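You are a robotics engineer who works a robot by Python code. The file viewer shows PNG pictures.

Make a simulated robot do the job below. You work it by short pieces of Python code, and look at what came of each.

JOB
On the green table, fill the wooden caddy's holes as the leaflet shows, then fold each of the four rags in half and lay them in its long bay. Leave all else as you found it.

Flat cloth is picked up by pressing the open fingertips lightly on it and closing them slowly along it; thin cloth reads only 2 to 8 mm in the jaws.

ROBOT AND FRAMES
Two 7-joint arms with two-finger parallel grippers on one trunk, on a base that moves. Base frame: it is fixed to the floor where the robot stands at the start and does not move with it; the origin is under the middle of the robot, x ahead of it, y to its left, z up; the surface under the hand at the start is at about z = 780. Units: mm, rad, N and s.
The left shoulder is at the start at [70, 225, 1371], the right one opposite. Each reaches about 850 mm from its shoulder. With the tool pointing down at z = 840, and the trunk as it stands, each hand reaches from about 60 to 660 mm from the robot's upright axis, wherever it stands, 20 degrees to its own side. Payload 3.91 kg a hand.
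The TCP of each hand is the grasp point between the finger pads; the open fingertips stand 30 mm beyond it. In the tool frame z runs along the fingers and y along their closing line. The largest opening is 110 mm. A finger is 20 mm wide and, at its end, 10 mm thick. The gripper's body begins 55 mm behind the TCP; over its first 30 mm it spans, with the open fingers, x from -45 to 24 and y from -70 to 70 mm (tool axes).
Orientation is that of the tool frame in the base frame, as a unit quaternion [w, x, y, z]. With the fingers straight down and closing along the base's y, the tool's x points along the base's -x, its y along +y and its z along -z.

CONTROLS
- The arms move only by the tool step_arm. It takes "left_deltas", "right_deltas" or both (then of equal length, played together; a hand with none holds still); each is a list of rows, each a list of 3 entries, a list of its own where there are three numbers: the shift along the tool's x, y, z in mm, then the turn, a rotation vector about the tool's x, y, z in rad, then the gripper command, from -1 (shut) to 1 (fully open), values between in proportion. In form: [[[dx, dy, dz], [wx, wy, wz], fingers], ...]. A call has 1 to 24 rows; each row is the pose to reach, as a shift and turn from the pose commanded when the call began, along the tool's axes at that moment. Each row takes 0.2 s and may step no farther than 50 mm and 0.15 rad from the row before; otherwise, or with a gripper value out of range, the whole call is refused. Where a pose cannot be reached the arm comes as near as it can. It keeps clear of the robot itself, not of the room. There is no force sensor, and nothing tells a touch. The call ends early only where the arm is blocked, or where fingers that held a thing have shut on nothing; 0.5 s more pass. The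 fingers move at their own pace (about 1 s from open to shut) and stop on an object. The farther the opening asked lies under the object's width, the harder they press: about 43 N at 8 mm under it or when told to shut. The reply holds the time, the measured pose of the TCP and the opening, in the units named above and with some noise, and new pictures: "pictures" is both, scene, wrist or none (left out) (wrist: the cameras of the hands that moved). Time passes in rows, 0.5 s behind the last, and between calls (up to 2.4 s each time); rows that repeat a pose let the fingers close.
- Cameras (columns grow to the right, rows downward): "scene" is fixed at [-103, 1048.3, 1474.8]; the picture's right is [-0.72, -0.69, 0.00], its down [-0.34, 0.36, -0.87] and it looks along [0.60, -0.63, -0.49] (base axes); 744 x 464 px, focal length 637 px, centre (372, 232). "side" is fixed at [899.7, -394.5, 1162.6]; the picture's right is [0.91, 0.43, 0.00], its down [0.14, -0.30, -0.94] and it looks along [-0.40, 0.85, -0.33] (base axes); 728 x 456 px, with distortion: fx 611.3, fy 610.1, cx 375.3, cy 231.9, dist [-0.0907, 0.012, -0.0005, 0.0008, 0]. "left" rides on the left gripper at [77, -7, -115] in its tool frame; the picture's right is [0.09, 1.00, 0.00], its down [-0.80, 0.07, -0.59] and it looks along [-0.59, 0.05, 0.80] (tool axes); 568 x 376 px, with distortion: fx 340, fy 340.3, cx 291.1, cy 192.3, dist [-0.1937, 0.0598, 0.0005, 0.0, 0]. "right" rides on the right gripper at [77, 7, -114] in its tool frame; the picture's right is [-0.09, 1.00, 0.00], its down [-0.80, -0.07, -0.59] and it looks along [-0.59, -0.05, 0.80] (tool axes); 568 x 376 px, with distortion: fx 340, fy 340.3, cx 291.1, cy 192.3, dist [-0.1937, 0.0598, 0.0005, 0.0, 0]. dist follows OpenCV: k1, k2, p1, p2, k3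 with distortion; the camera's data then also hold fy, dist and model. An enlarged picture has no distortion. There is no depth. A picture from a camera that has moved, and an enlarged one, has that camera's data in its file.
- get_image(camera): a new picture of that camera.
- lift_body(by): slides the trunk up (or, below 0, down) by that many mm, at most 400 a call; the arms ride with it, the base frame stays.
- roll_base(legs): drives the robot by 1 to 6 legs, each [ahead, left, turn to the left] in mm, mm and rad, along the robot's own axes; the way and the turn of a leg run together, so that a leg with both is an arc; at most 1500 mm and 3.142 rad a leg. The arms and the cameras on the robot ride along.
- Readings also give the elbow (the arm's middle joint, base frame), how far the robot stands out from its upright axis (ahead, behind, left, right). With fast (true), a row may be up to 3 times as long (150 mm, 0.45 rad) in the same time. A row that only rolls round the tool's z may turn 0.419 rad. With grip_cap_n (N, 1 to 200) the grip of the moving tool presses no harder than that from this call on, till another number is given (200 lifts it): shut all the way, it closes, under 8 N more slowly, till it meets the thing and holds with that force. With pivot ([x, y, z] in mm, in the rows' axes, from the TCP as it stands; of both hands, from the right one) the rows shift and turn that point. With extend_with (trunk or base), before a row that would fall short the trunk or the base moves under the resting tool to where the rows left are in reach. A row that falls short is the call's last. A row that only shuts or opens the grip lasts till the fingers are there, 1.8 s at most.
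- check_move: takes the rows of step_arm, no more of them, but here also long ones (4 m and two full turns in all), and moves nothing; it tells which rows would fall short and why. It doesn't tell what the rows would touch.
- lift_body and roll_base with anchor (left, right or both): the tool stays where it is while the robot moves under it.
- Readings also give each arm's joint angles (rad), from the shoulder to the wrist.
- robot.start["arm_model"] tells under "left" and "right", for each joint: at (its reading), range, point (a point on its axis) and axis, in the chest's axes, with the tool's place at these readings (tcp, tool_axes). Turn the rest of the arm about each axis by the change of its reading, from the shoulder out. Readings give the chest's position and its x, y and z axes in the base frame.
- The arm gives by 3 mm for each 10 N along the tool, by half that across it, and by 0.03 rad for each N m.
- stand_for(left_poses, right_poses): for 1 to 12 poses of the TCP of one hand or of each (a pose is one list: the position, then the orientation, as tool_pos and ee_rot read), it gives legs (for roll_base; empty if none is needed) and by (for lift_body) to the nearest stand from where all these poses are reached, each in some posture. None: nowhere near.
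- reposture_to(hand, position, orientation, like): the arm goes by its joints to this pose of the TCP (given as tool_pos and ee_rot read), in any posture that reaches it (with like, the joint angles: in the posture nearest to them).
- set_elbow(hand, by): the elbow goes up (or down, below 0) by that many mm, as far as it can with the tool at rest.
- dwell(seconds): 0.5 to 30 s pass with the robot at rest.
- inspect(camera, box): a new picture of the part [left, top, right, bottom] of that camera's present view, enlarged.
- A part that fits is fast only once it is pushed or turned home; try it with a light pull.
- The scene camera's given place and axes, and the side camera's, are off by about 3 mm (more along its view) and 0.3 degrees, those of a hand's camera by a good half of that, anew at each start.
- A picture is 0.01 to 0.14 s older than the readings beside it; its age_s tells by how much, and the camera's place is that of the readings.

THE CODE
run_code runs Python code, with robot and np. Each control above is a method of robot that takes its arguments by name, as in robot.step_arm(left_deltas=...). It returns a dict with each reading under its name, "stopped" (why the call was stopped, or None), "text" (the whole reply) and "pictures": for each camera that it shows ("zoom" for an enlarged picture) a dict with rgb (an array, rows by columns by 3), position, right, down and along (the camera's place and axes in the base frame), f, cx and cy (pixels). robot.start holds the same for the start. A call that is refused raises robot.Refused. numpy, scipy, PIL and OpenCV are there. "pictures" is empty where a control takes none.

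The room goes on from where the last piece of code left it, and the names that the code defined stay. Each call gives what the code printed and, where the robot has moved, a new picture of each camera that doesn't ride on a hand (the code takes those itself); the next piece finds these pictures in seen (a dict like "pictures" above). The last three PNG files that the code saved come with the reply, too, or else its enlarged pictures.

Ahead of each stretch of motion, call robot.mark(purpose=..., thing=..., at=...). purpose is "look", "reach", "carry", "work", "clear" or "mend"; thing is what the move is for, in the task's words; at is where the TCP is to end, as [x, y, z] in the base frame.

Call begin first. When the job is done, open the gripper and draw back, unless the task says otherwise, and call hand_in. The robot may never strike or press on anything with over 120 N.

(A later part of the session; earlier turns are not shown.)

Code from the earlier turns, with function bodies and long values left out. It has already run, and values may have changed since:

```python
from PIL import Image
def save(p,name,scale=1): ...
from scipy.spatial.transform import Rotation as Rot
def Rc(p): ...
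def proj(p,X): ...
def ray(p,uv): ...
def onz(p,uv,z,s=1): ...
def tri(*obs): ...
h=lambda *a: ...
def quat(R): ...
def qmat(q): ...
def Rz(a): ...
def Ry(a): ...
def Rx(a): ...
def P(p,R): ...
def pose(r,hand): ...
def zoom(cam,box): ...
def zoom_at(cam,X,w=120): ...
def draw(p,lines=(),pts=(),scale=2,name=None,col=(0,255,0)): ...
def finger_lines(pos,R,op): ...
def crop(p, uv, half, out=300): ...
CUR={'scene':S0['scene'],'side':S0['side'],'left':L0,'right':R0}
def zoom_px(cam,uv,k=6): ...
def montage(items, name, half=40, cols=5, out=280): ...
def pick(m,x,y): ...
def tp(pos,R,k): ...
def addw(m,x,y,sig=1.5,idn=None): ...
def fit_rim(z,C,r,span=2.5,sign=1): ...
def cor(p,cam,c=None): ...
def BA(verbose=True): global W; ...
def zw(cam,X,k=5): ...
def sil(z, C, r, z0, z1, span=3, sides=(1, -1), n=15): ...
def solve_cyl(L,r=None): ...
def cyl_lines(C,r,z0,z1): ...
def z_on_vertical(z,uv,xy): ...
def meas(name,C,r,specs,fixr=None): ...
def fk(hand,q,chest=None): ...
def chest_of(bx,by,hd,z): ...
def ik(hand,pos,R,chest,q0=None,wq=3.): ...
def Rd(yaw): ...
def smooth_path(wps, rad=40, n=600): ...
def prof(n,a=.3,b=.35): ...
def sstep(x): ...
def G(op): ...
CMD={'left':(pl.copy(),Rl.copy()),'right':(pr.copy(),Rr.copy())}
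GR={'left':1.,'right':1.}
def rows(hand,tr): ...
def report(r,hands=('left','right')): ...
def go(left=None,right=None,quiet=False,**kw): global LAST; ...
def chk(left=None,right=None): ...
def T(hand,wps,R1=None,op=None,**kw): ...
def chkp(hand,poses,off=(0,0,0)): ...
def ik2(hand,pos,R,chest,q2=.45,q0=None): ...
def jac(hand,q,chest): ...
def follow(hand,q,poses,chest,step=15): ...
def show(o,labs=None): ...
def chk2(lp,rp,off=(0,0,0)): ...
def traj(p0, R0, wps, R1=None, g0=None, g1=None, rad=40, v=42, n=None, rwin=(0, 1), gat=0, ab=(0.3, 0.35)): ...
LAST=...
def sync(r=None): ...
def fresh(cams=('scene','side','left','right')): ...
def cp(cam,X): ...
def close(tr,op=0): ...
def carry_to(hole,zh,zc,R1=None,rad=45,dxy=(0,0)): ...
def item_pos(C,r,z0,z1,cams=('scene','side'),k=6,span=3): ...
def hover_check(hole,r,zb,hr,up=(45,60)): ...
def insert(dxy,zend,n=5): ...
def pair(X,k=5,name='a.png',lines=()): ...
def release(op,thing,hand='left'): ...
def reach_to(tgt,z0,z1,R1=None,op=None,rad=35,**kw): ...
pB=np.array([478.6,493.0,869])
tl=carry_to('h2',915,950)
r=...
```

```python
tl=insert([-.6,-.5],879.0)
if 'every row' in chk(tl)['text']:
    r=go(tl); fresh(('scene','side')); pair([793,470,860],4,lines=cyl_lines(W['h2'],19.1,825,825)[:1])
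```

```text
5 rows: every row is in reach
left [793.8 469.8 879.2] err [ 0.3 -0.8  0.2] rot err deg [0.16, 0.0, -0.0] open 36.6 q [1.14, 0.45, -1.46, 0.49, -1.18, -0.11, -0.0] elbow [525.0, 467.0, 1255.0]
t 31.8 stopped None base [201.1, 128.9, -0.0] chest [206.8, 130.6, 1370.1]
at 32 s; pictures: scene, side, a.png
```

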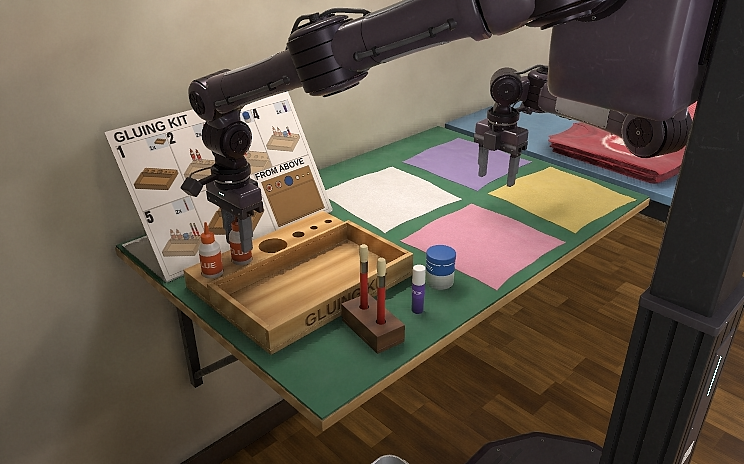

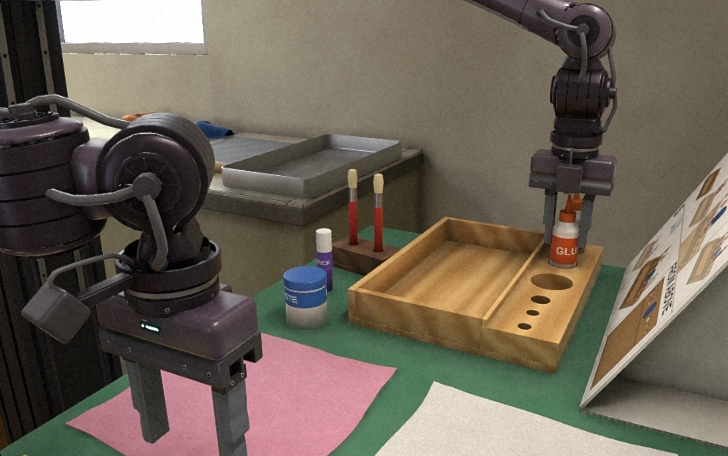

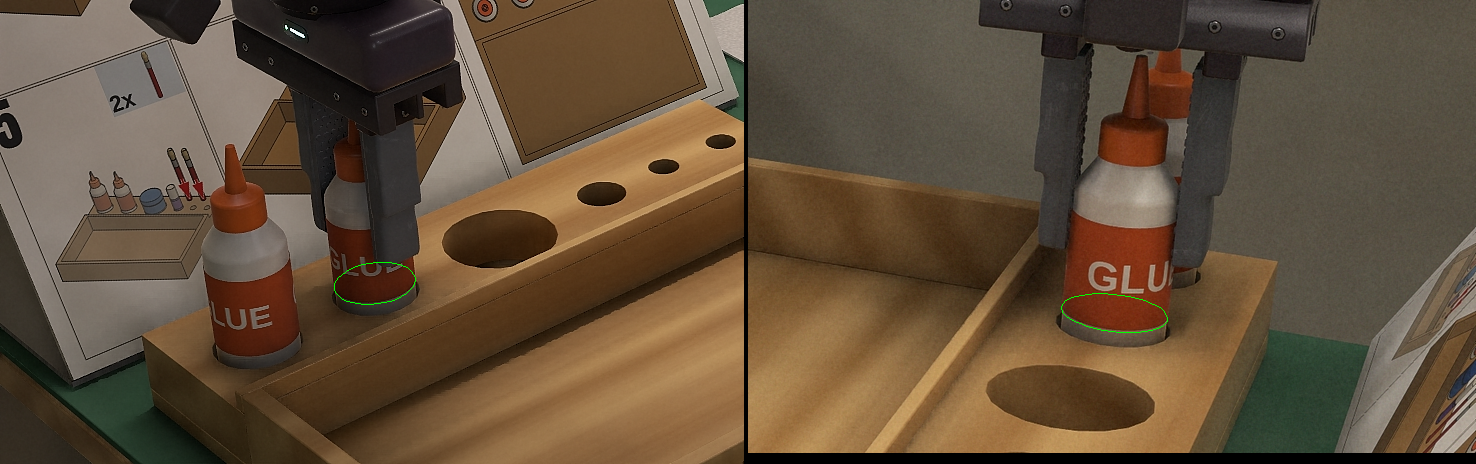

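```python
pJ=np.array([503.2,226.6,857])
print(chkp('left',[([793,470,980],-90),([503,227,930],-90),(pJ,-90),([503,227,930],-90),([790,397,930],-90),([790,397,866],-90)])['text'])
r=release(74,'second glue bottle'); print(r['left_opening'])
tl=close(reach_to(pJ,985,925,v=46))
if 'every row' in chk(tl)['text']:
    robot.mark(purpose='reach',thing='paste jar',at=pJ.tolist())
    r=go(tl); fresh(); draw(cor(CUR['left'],'left'),name='a.png',scale=1.5)
    pair([503,226,840],4,'b.png',cyl_lines(pJ,27,780,846))
```

```text
every row is in reach
73.8
17 rows: every row is in reach
left [502.3 225.9 857.2] err [-0.9 -0.7  0.2] rot err deg [-0.08, 0.08, -0.0] open 55.0 q [1.05, 0.55, -1.88, 1.83, -1.09, -0.57, 1.2] elbow [498.0, 496.0, 1233.0]
t 39.0 stopped None base [201.1, 128.9, -0.0] chest [205.1, 129.7, 1370.6]
at 39 s; pictures: scene, side, a.png, b.png
```

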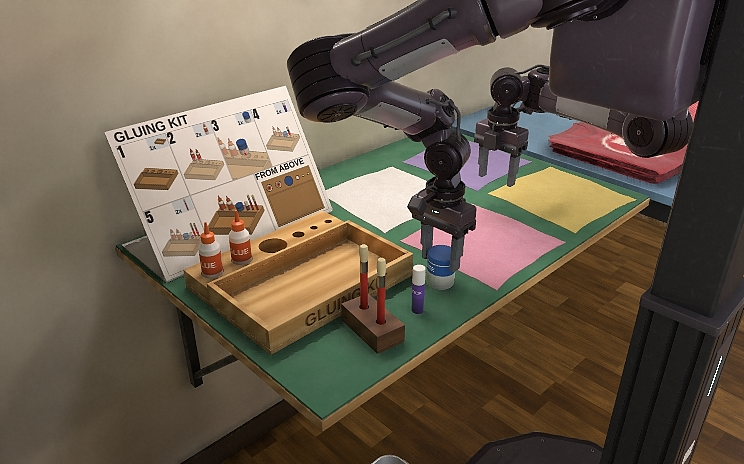

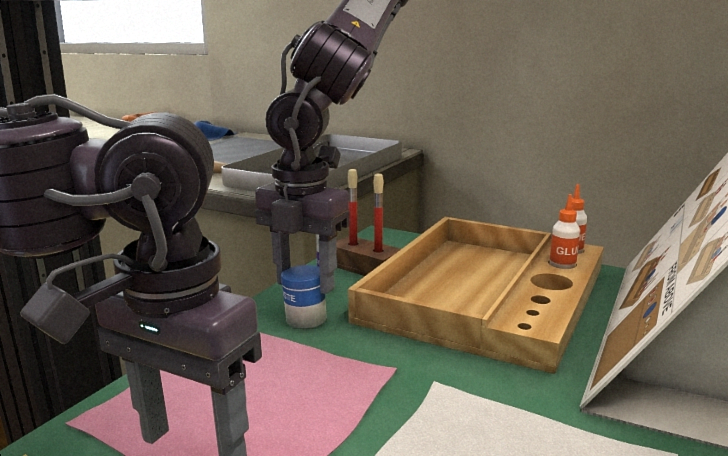

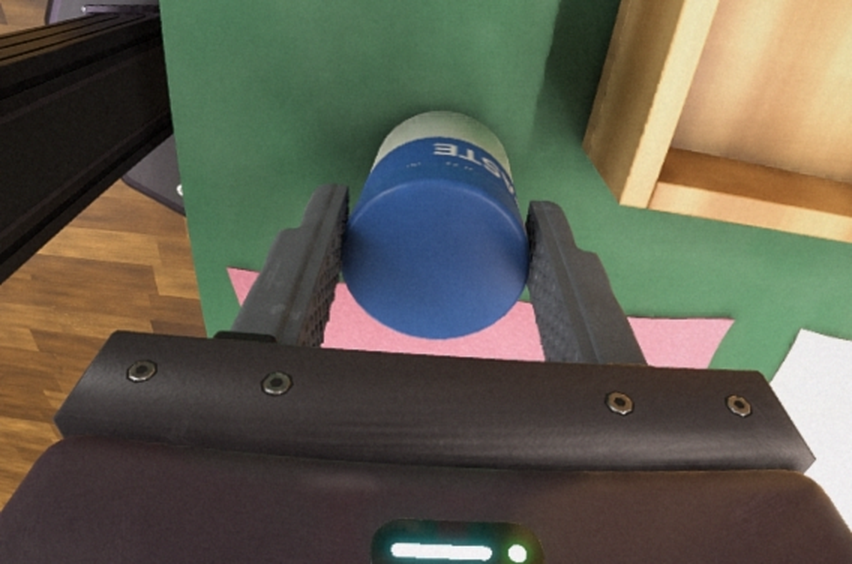

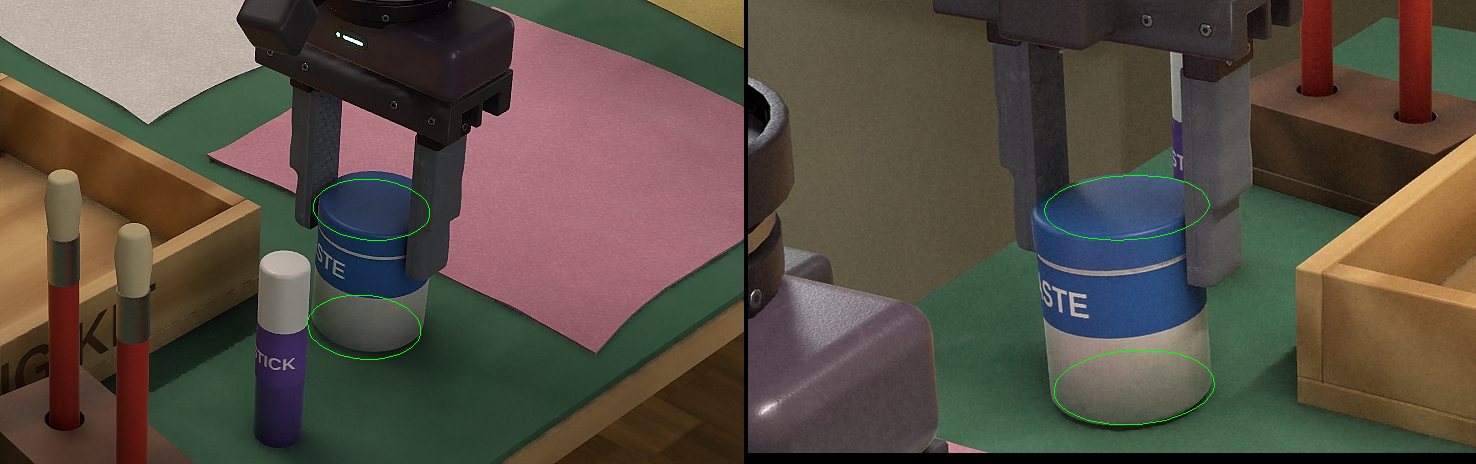

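```python
zl=zw('left',[503,222,830],2.2); zc_=zw('scene',[503,222,820],6); zs_=zw('side',[503,222,815],4.5)
for z0,z1 in ((785,795),(800,810),(814,824)):
    L=sil(zs_,[503,222],27,z0,z1,4)+sil(zc_,[503,222],27,z0,z1,4)+sil(zl,[503,222],27,z0,z1,4)
    print(z0,solve_cyl(L),[round(float(l[3]),1) for l in L])
C=[502.5,221.5]
ims=[draw(z,cyl_lines(C,27,781,830)+cyl_lines(C,28,844.5,844.5),scale=s) for z,s in ((zc_,1),(zs_,1),(zl,1.3))]
M=Image.new('RGB',(1480,960)); M.paste(ims[0],(0,0)); M.paste(ims[1],(748,0)); M.paste(ims[2],(0,468)); M.save('a.png')
```

```text
785 (array([502.2, 225.3,  26.5]), array([-0.4,  0.9, -1.9,  0.3,  2.7, -0.8])) [25.7, 28.5, 29.9, 25.6, 25.5, 28.8]
800 (array([502.3, 225. ,  27. ]), array([-0.3,  0. , -1.6,  0.1,  1.6, -0.5])) [26.2, 27.9, 29.9, 26.0, 27.4, 29.6]
814 (array([501.3, 226.8,  25.7]), array([-0.8,  1.2,  1.7, -1. , -0.5,  0.3])) [25.2, 27.8, 25.6, 23.3, 28.0, 30.9]
at 39 s; pictures: a.png
```

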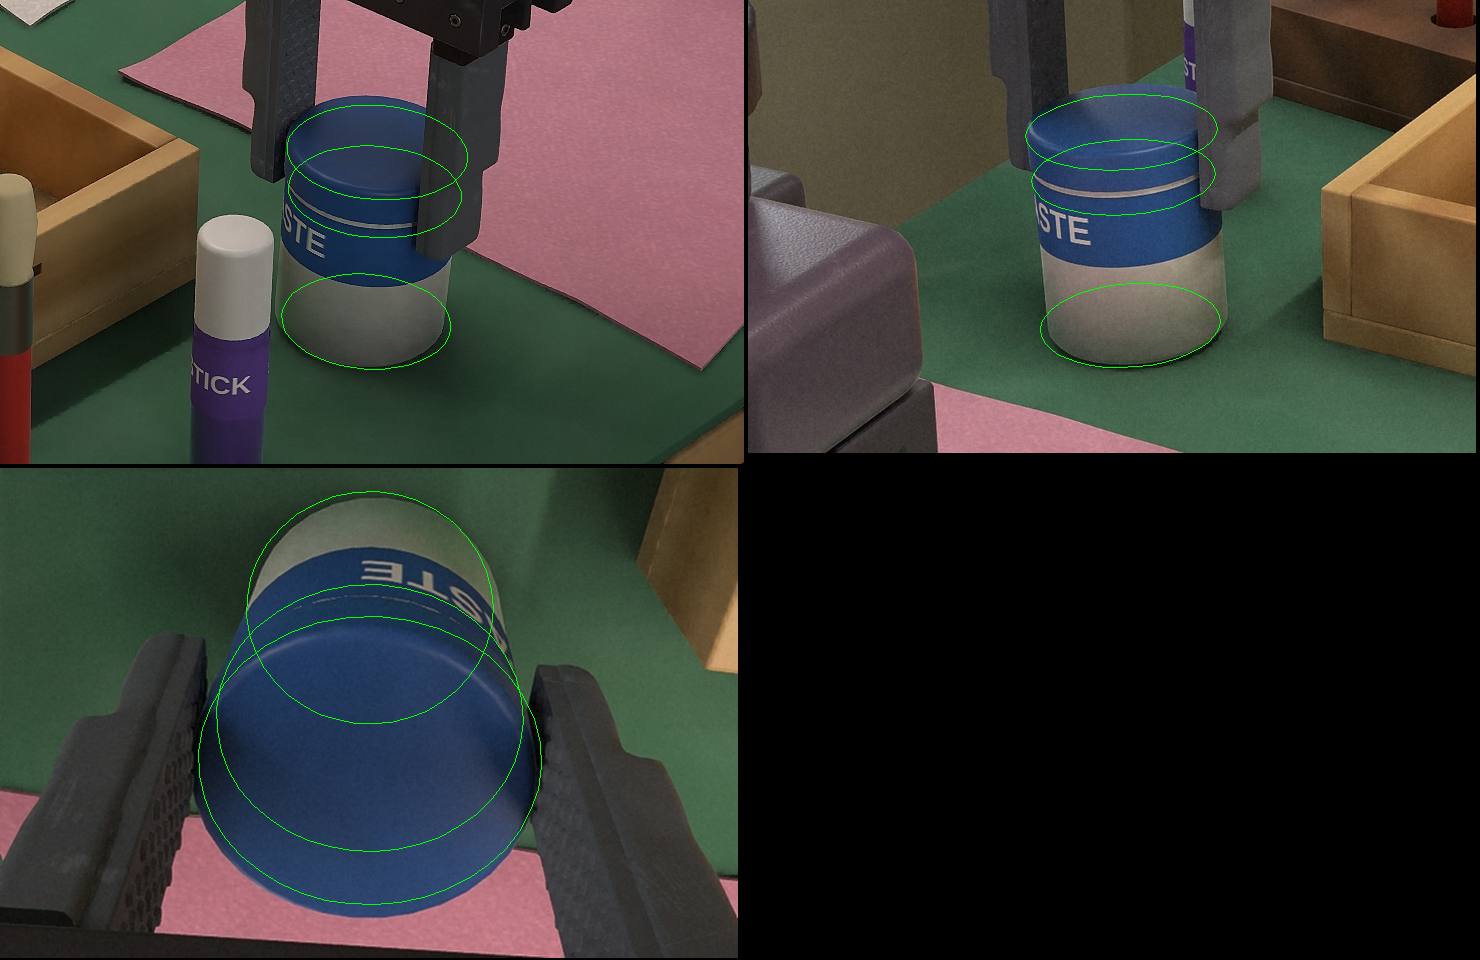

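```python
tl=carry_to('h3',903.5,938,rad=35,dxy=(0,5))
if 'every row' in chk(tl)['text']:
    robot.mark(purpose='carry',thing='paste jar',at=[790.1,402,867])
    r=go(tl)
    d=hover_check('h3',27,826.5,28.4,up=(34,44))
```

```text
14 rows: every row is in reach
left [790.5 402.3 903.1] err [ 0.4  0.1 -0.4] rot err deg [0.0, -0.16, -0.0] open 55.0 q [1.32, 0.47, -1.87, 0.84, -1.1, 0.09, 0.43] elbow [537.0, 473.0, 1296.0]
t 42.3 stopped None base [201.1, 128.9, -0.0] chest [206.9, 130.4, 1371.0]
low [792.1 398.5  26.7] minus hole [2.03, 1.3] [ 0.3 -0.3 -0.3  0.3] [28.7, 24.2, 24.8, 29.2]
up [790.9 399.1  27.3] minus hole [0.82, 1.95] [ 0.1 -0.1 -0.1  0.1] [29.3, 25.2, 26.3, 28.4]
at 42 s; pictures: scene, side, a.png
```

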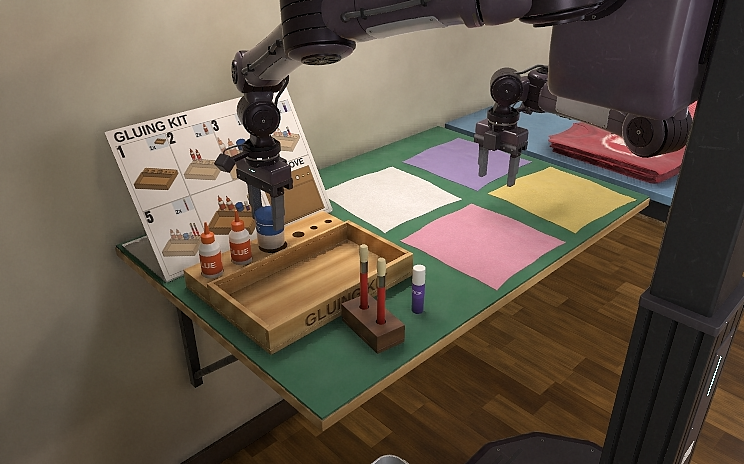

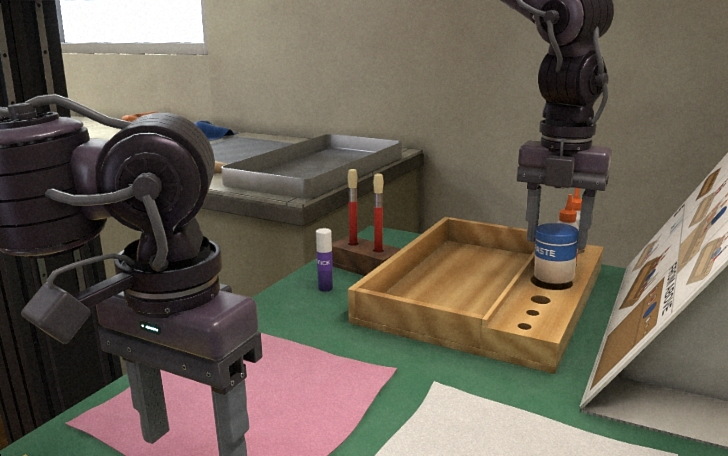

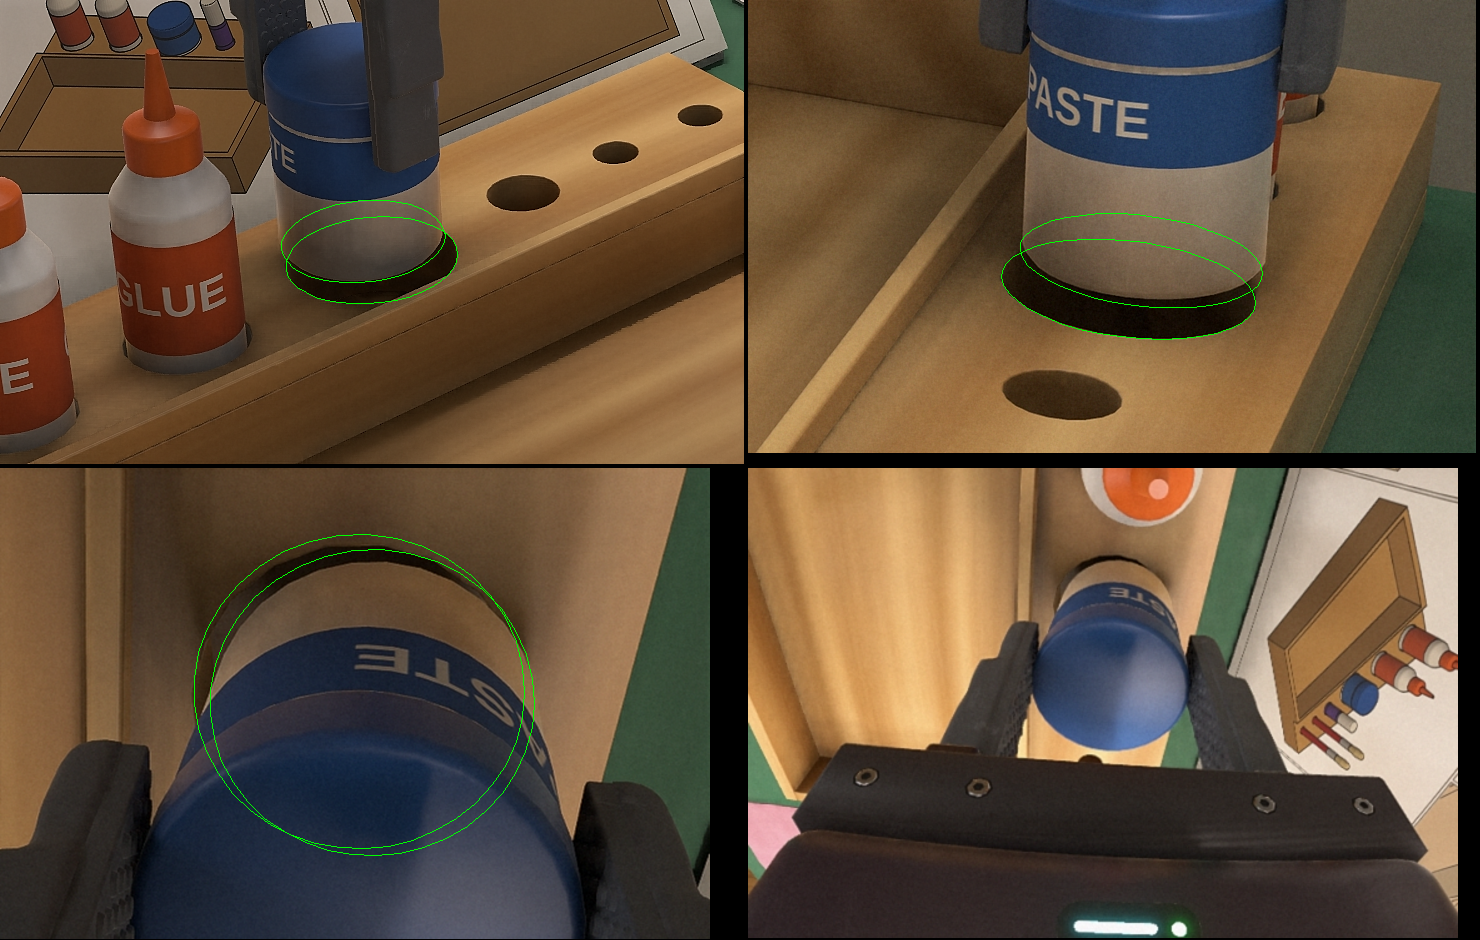

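```python
def insert2(hole,bot,axis,zbot_end,n=6):
    # bot: measured centre of the item's bottom; axis: its direction
    p,R=CMD['left']; bot=np.array(bot,float); a=np.array(axis,float); a/=np.linalg.norm(a); rv=np.cross(a,[0,0,1.]); out=[]
    zs=bot[2]+(zbot_end-bot[2])*prof(n,.8,.3); H=W[hole]
    for i,z in enumerate(zs):
        f=min(1,(i+1)/2); Q=Rot.from_rotvec(rv*f).as_matrix(); b=np.r_[bot[:2]+(H[:2]-bot[:2])*f,z]
        out.append((b+Q@(p-bot),Q@R,GR['left']))
    print('z',zs); return out
tl=insert2('h3',[790.1+2.4,397.2+1.1,827],[-1.1,0.5,30],790.3,n=7)
if 'every row' in chk(tl)['text']:
    r=go(tl); fresh(('scene','side')); pair([790,397,840],5,lines=cyl_lines(W['h3'],28,856,856)[:1]+cyl_lines(W['h3'],28.4,819.5,856)[:1])
```

```text
z [825.7 822.1 816.3 808.9 800.4 792.8 790.3]
7 rows: every row is in reach
left [790.4 399.9 867.4] err [-0.1  0.1  0.5] rot err deg [-0.06, 0.09, 0.0] open 55.0 q [1.24, 0.32, -1.92, 0.58, -1.09, 0.18, 0.36] elbow [544.0, 430.0, 1270.0]
t 44.6 stopped None base [201.1, 128.9, -0.0] chest [207.0, 130.2, 1371.0]
at 45 s; pictures: scene, side, a.png
```

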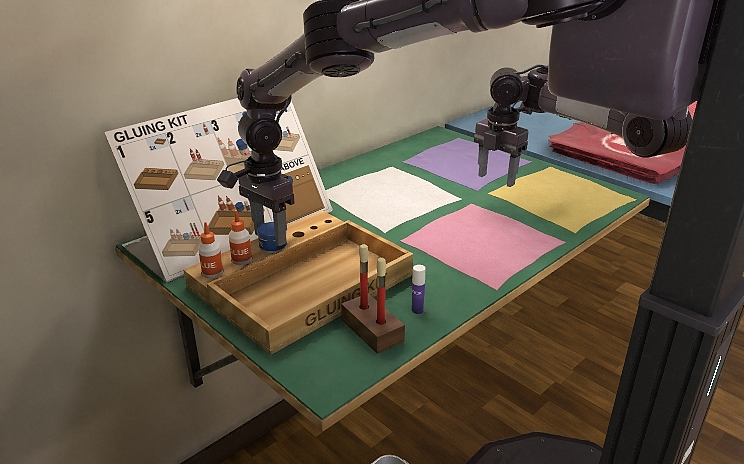

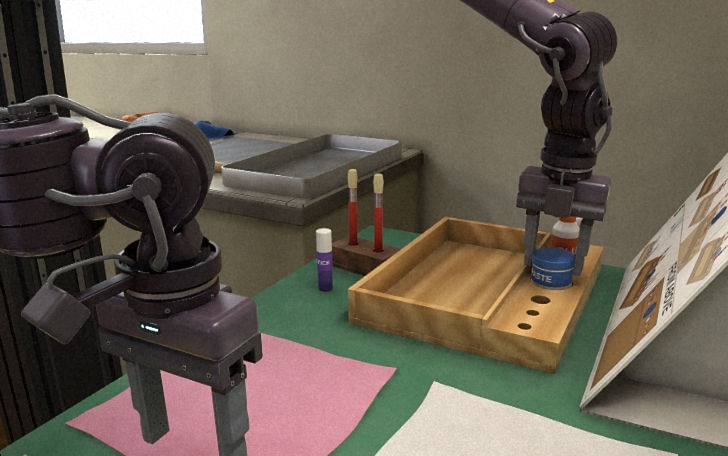

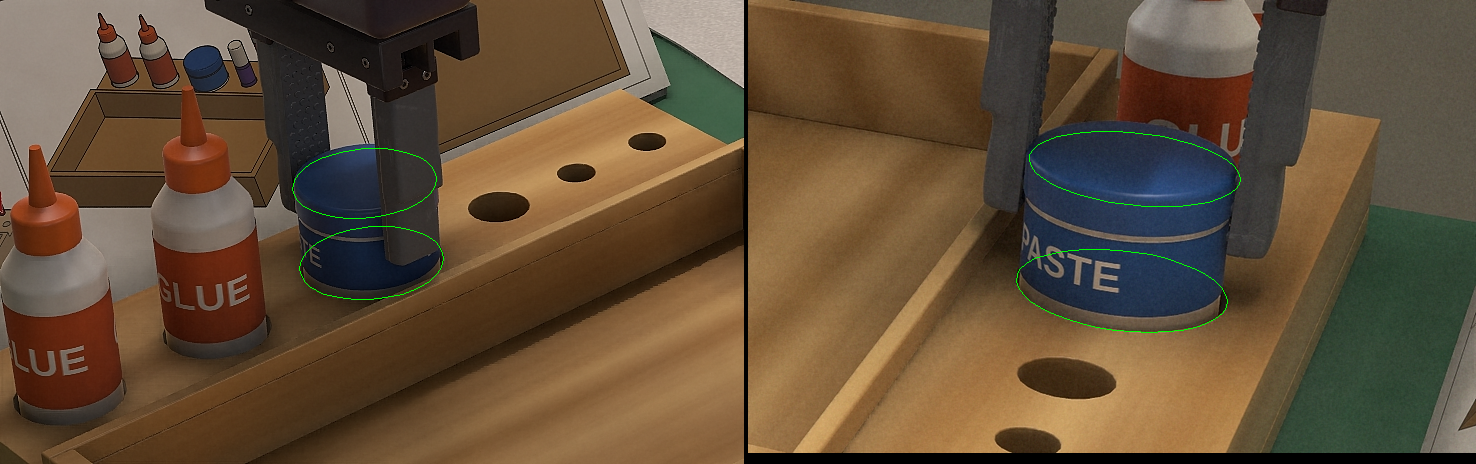

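```python
pS=np.array([478.2,320.5,862])
r=release(70,'paste jar'); print(r['left_opening'])
tl=close(reach_to(pS,925,935,R1=Rd(-90),op=48,gat=.35,v=46))
if 'every row' in chk(tl)['text']:
    robot.mark(purpose='reach',thing='glue stick',at=pS.tolist())
    r=go(tl,grip_cap_n=12); fresh(); draw(cor(CUR['left'],'left'),name='a.png',scale=1.5)
    pair([478,320,840],5,'b.png',cyl_lines([477.8,320.1],11,780,869))
```

```text
70.1
14 rows: every row is in reach
left [476.5 320.4 863.1] err [-1.7 -0.1  1.1] rot err deg [0.16, -0.0, -0.16] open 21.4 q [1.09, 0.89, -1.98, 2.01, -0.93, -0.59, 0.98] elbow [447.0, 576.0, 1269.0]
t 51.0 stopped None base [201.1, 128.9, -0.0] chest [205.2, 130.3, 1370.5]
at 51 s; pictures: scene, side, a.png, b.png
```

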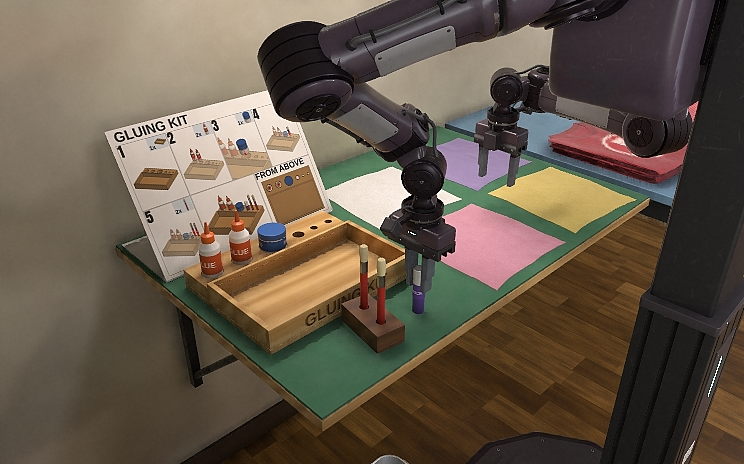

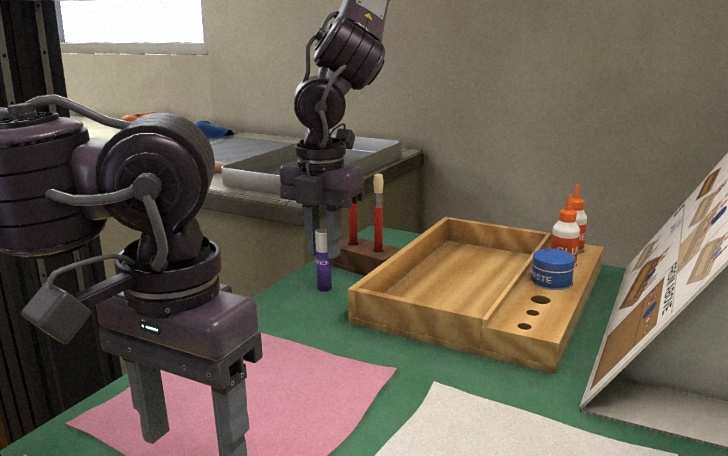

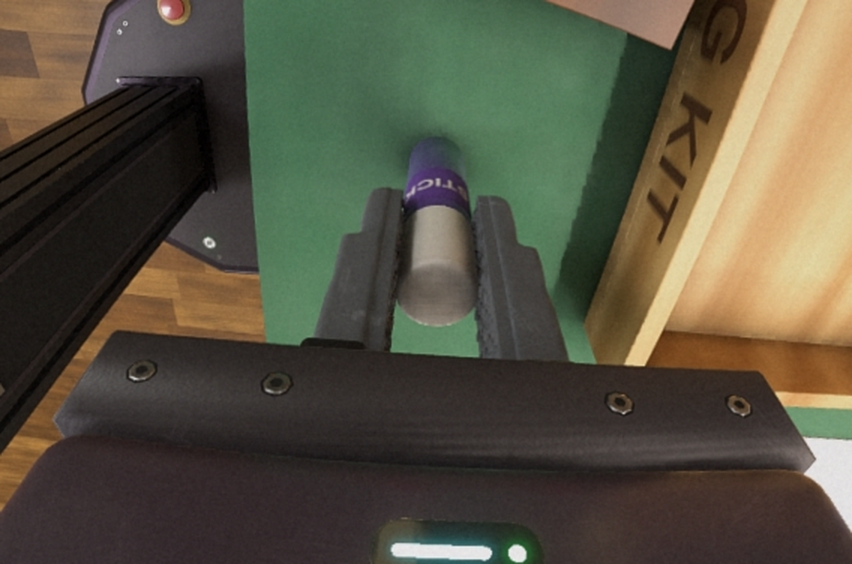

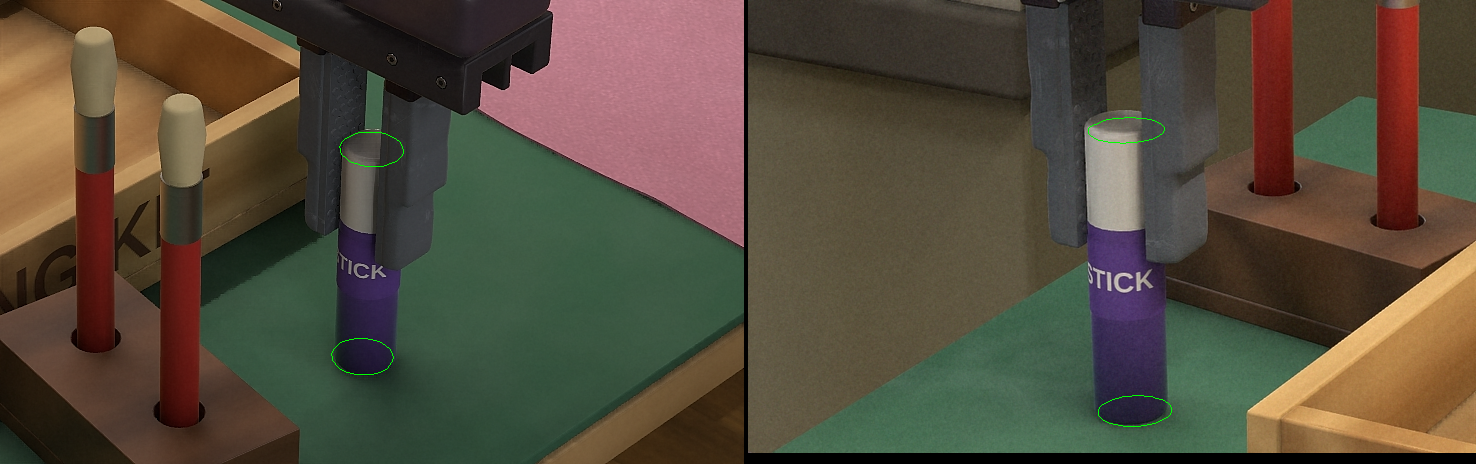

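```python
tl=carry_to('h4',908.5,945,rad=40,dxy=(0,0.3))
if 'every row' in chk(tl)['text']:
    robot.mark(purpose='carry',thing='glue stick',at=[787.5,333.3,873])
    r=go(tl)
    d=hover_check('h4',10.8,825.5,12.5,up=(36,46))
```

```text
13 rows: every row is in reach
left [787.4 333.6 908.7] err [-0.1  0.   0.2] rot err deg [0.16, -0.0, -0.16] open 21.4 q [1.32, 0.37, -1.84, 0.88, -1.14, 0.04, 0.55] elbow [548.0, 445.0, 1294.0]
t 54.6 stopped None base [201.1, 128.9, -0.0] chest [206.8, 130.0, 1369.7]
low [787.3 333.9  10.9] minus hole [-0.27, 0.61] [ 0.1 -0.1 -0.1  0.1] [11.1, 10.5, 11.1, 10.8]
up [788.2 331.3   9. ] minus hole [0.69, -2.0] [-0.7  0.7  0.7 -0.7] [8.5, 10.8, 7.9, 8.7]
at 55 s; pictures: scene, side, a.png
```

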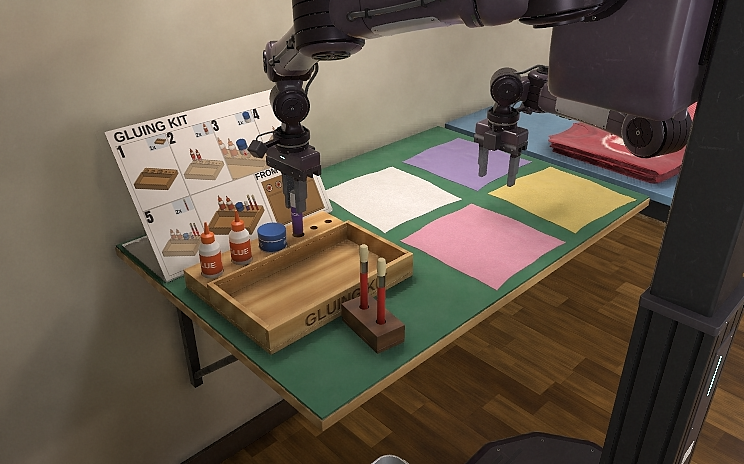

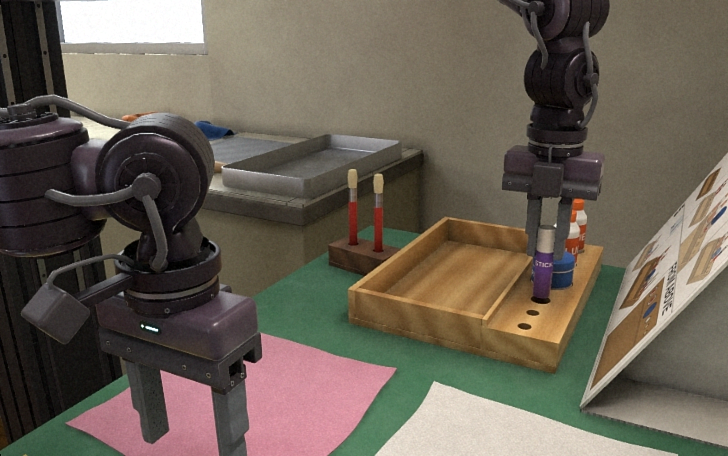

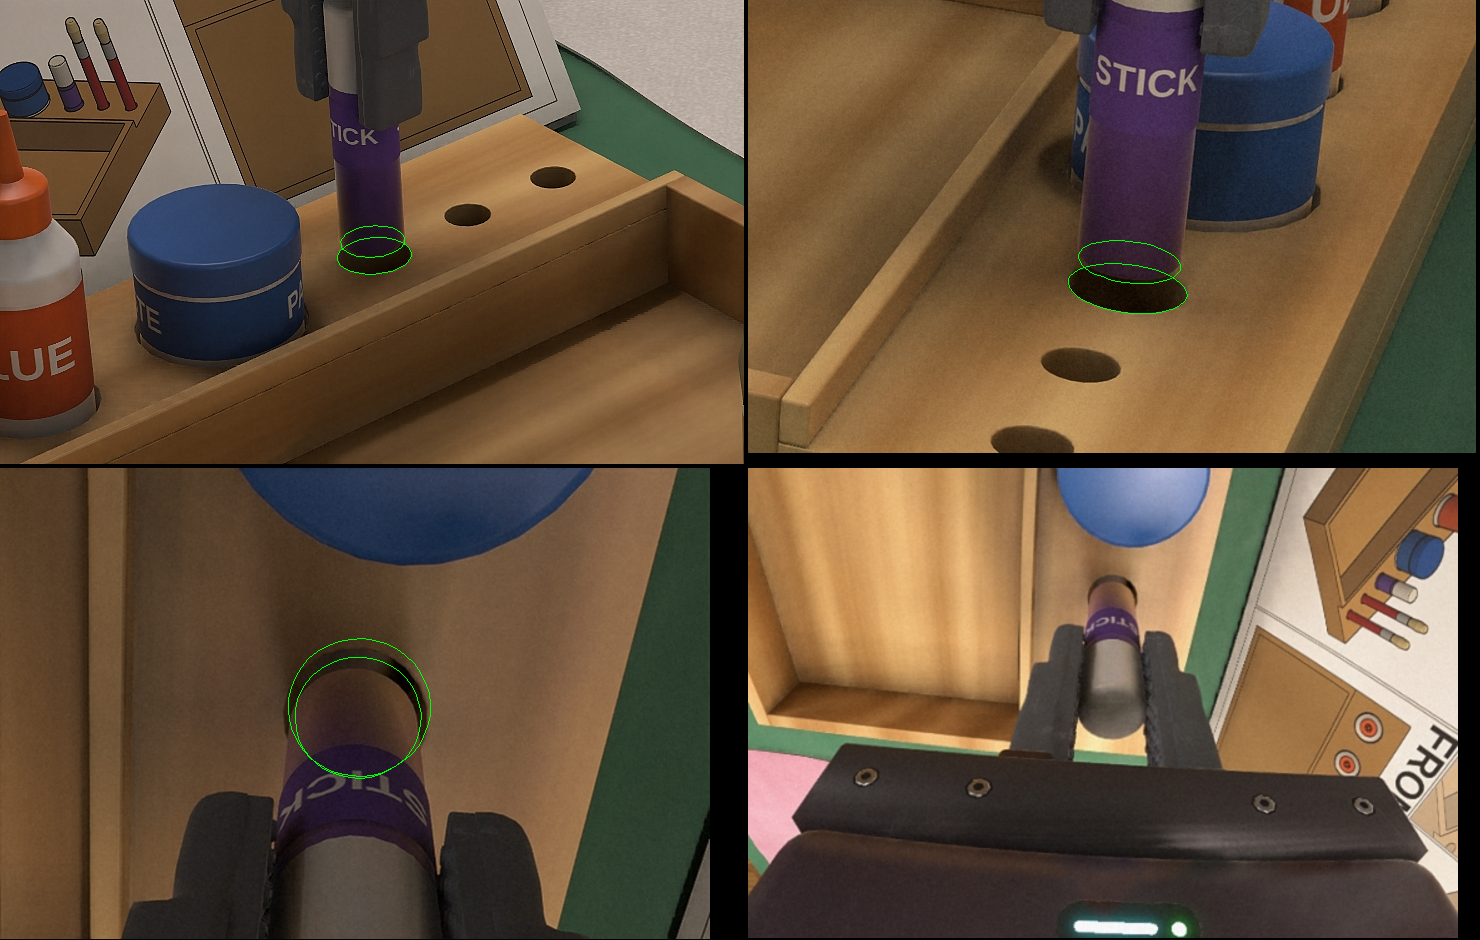

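```python
tl=insert([-.2,.5],872.6)
if 'every row' in chk(tl)['text']:
    r=go(tl); fresh(('scene','side')); pair([787,333,840],5,lines=cyl_lines(W['h4'],11,880,856)[:1]+cyl_lines(W['h4'],12.5,819.5,856)[:1])
RB=Rd(-130)@Ry(-25); print('tool z',RB[:,2],'tool x',RB[:,0])
def tcp_for(c,R=None): return np.array(c,float)-15*(RB if R is None else R)[:,2]
b1=np.array([471.9,423.6,872]); b2=np.array([521.1,413.1,872]); up=np.array([0,0,1.])
H5=np.r_[W['h5'][:2],876]; H6=np.r_[W['h6'][:2],876]
seq=[([787,333,940],-90),(tcp_for(b1+100*up),RB),(tcp_for(b1),RB),(tcp_for(b1+65*up),RB),(tcp_for(H5+60*up),RB),(tcp_for(H5),RB),(tcp_for(H5+100*up),RB),(tcp_for(b2+100*up),RB),(tcp_for(b2),RB),(tcp_for(b2+65*up),RB),(tcp_for(H6+60*up),RB),(tcp_for(H6),RB)]
print(chkp('left',seq)['text'])
chn=(np.array(LAST['chest position']),np.array(LAST['chest axes']).T)
show(follow('left',LAST['left_joint angles'],[(np.array(p,float),Rd(y) if np.isscalar(y) else y) for p,y in seq],chn))
```

```text
5 rows: every row is in reach
left [788.1 332.9 872.6] err [ 0.4 -0.2  0. ] rot err deg [0.16, -0.0, -0.32] open 21.4 q [1.25, 0.3, -1.87, 0.74, -1.08, 0.06, 0.5] elbow [547.0, 424.0, 1272.0]
t 55.9 stopped None base [201.1, 128.9, -0.0] chest [206.8, 129.8, 1369.8]
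tool z [-0.3 -0.3 -0.9] tool x [ 0.6  0.7 -0.4]
every row is in reach
0 [1.37, 0.41, -1.82, 0.95, -1.2, 0.03, 0.57] 0.0 [342.8 324.  -60. ]
1 [1.36, 1.44, -1.86, 2.05, -1.19, 0.19, -0.14] 0.0 [120.7 517.7 -16. ]
2 [1.17, 1.25, -1.97, 1.81, -0.92, 0.14, -0.22] 0.0 [166.1 501.7 -48.6]
3 [1.3, 1.38, -1.91, 1.98, -1.09, 0.16, -0.17] 0.0 [136.  513.8 -24.8]
4 [1.34, 0.03, -2.4, 0.28, -1.13, 1.11, -0.24] 0.0 [355.4 216.6 -81.9]
5 [1.25, 0.04, -2.56, 0.31, -0.66, 1.16, 0.15] 2.7 [ 346.7  224.  -108.1]
6 [1.55, 0.2, -2.35, 0.69, -1.0, 1.0, -0.03] 0.0 [363.  267.6 -19.2]
7 [1.74, 1.24, -2.27, 1.93, -1.07, 0.31, -0.06] 0.0 [178.5 501.3   8.1]
8 [1.48, 1.05, -2.32, 1.71, -0.79, 0.29, -0.09] 0.0 [225.6 475.9 -27.2]
9 [1.66, 1.18, -2.3, 1.86, -0.96, 0.29, -0.08] 0.0 [195.3 494.1  -0.8]
10 [1.43, 0.08, -2.36, 0.55, -0.93, 1.0, 0.03] 0.0 [362.  232.5 -53.7]
11 [1.22, -0.05, -2.51, 0.23, -0.76, 1.16, 0.11] 5.1 [ 341.8  196.5 -117. ]
at 56 s; pictures: scene, side, a.png
```

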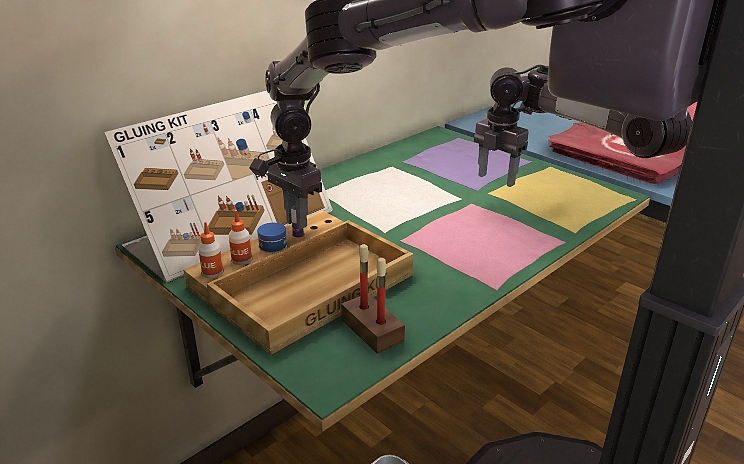

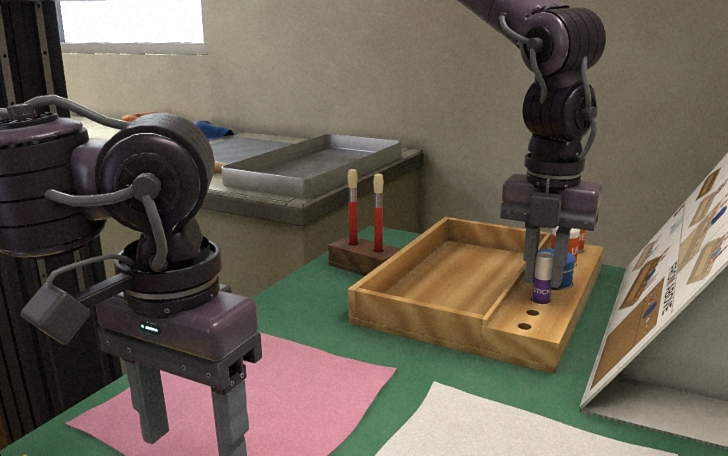

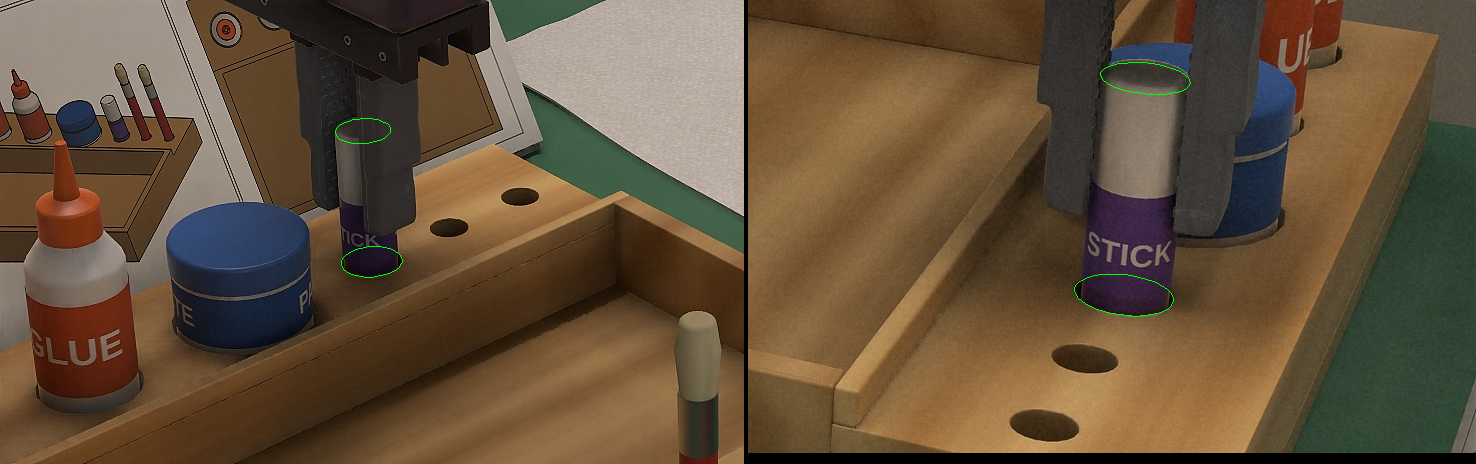

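```python
RB=Rd(-130)@Ry(25); print('tool z',RB[:,2].round(2).tolist(),'tool x',RB[:,0].round(2).tolist())
seq=[([787,333,940],-90),(tcp_for(b1+100*up),RB),(tcp_for(b1),RB),(tcp_for(b1+65*up),RB),(tcp_for(H5+60*up),RB),(tcp_for(H5),RB),(tcp_for(H5+100*up),RB),(tcp_for(b2+100*up),RB),(tcp_for(b2),RB),(tcp_for(b2+65*up),RB),(tcp_for(H6+60*up),RB),(tcp_for(H6),RB)]
print(chkp('left',seq)['text'])
show(follow('left',LAST['left_joint angles'],[(np.array(p,float),Rd(y) if np.isscalar(y) else y) for p,y in seq],chn))
# clearance of gripper model against vertical rods
def grip_pts(op):
    P_=[]
    for s in (1,-1):
        for z,t,w in ((30,10,10),(0,10,10),(-1,15,10),(-35,15,10),(-36,22,14),(-55,22,14)):
            for zz in np.linspace(z,z-0.01,1):
                for x in (-w,0,w):
                    for y in (0,t): P_.append([x,s*(op/2+y),zz])
        for z in np.arange(-35,30,5):
            for x in (-10,0,10):
                for y in (0,10 if z>0 else 15): P_.append([x,s*(op/2+y),z])
    for x in np.linspace(-45,24,12):
        for y in np.linspace(-70,70,20): P_+= [[x,y,-55],[x,y,-70],[x,y,-85]]
    for x in (60,77,105):
        for y in (-30,0,30): P_.append([x,y,-102])
    return np.array(P_)
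def clear(tr,op,rods):
    Pn=grip_pts(op); out={}
    pp=[(a,b) for a,b,_ in tr]; dense=[]
    for (a,Ra),(b,Rb) in zip(pp,pp[1:]):
        for f in np.linspace(0,1,6): dense.append((a+(b-a)*f,Ra@Rot.from_rotvec(f*Rot.from_matrix(Ra.T@Rb).as_rotvec()).as_matrix()))
    for n,(x,y,r_,top) in rods.items():
        m=1e9
        for p,R in dense:
            X=p+Pn@R.T; dr=np.maximum(np.hypot(X[:,0]-x,X[:,1]-y)-r_,0); dz=np.maximum(X[:,2]-top,0); m=min(m,np.hypot(dr,dz).min())
        out[n]=round(float(m),1)
    return out
rods={'b1':(471.9,423.6,7.7,938),'b2':(521.1,413.1,7.7,938),'stick':(787.5,333.3,11,880),'jar':(790,397,28,858),'B':(793,470,19,925)}
p=CMD['left'][0]; t1=tcp_for(b1)
tl=T('left',[[p[0],p[1],945],[600,345,1000],t1+110*up,t1],RB,op=36,rad=[35,80,35],rwin=(.15,.7),v=46); print(len(tl),clear(tl,36,rods)); chk(tl)
```

```text
tool z [0.27, 0.32, -0.91] tool x [0.58, 0.69, 0.42]
every row is in reach
0 [1.37, 0.41, -1.82, 0.95, -1.2, 0.03, 0.57] 0.0 [342.8 324.  -60. ]
1 [1.48, 1.0, -2.23, 2.43, -1.46, -0.9, 0.87] 0.0 [240.4 466.1 -26.7]
2 [1.29, 0.91, -2.35, 2.14, -0.96, -1.04, 0.49] 0.0 [249.3 451.5 -65.9]
3 [1.38, 0.99, -2.24, 2.33, -1.31, -0.98, 0.73] 0.0 [238.3 465.  -43.9]
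4 [1.42, 0.26, -1.95, 1.17, -1.24, -0.4, 0.26] 0.0 [356.6 282.6 -50.1]
5 [1.31, 0.19, -2.0, 1.0, -1.11, -0.4, 0.19] 0.0 [352.1 262.  -84.3]
6 [1.49, 0.3, -1.91, 1.25, -1.32, -0.38, 0.3] 0.0 [357.3 292.7 -28.9]
7 [1.48, 0.96, -2.11, 2.31, -1.45, -0.79, 0.76] 0.0 [250.8 458.4 -26.2]
8 [1.27, 0.87, -2.22, 2.04, -1.04, -0.94, 0.47] 0.0 [259.5 441.9 -69.7]
9 [1.39, 0.94, -2.14, 2.22, -1.32, -0.87, 0.66] 0.0 [252.2 454.7 -43.2]
10 [1.39, 0.16, -1.91, 1.09, -1.28, -0.41, 0.29] 0.0 [359.8 251.5 -58.3]
11 [1.28, 0.09, -1.97, 0.92, -1.15, -0.41, 0.21] 0.0 [352.3 230.4 -92.1]
15 {'b1': 6.6, 'b2': 10.2, 'stick': 5.9, 'jar': 28.2, 'B': 59.0}
15 rows: every row is in reach
at 56 s; pictures: scene, side
```

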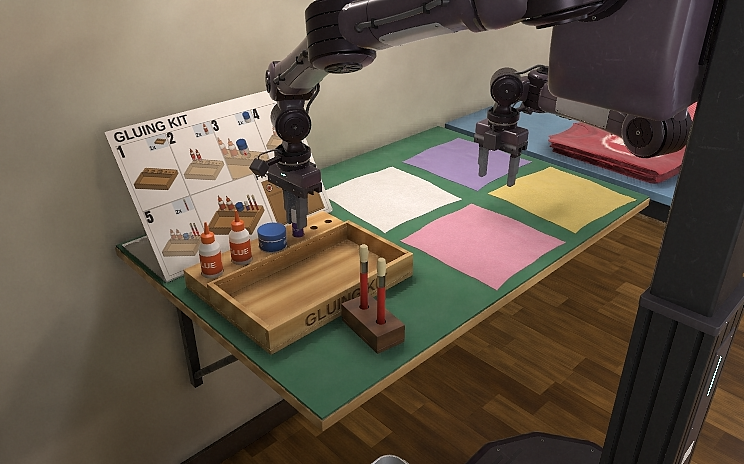

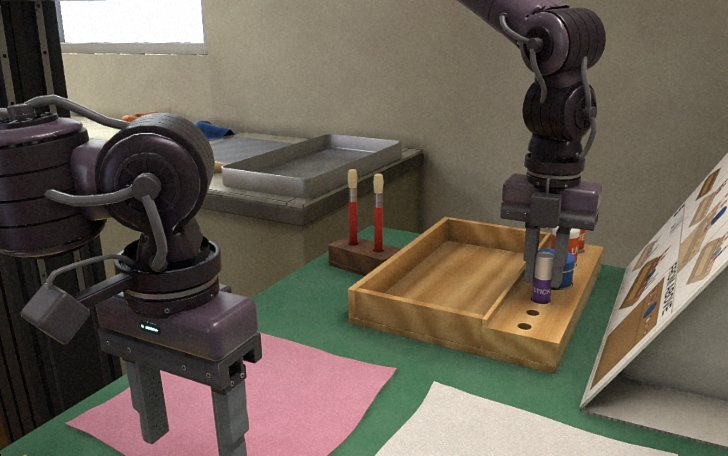

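```python
r=release(40,'glue stick')
p=CMD['left'][0]; t1=tcp_for(b1)+[1.2,.4,-.7]
tl=close(T('left',[[p[0],p[1],950],[600,360,1005],t1+120*up,t1],RB,op=36,gat=.3,rad=[35,80,35],rwin=(.15,.65),v=44,ab=(.25,.45)))
print(clear(tl,36,rods))
if 'every row' in chk(tl)['text']:
    robot.mark(purpose='reach',thing='brush',at=t1.tolist())
    r=go(tl,grip_cap_n=10); fresh(); draw(cor(CUR['left'],'left'),name='a.png',scale=1.5)
    pair([472,423,870],3.5,'b.png',cyl_lines(b1,6.4,816,860))
```

```text
{'b1': 6.6, 'b2': 9.6, 'stick': 6.5, 'jar': 28.2, 'B': 58.9}
18 rows: every row is in reach
left [468.3 419.7 885.6] err [-0.7  0.6  0.7] rot err deg [0.15, -0.15, -0.08] open 12.8 q [1.21, 0.96, -2.25, 2.14, -0.99, -1.07, 0.45] elbow [440.0, 591.0, 1293.0]
t 63.4 stopped None base [201.1, 128.9, -0.0] chest [204.9, 130.7, 1370.8]
at 63 s; pictures: scene, side, a.png, b.png
```

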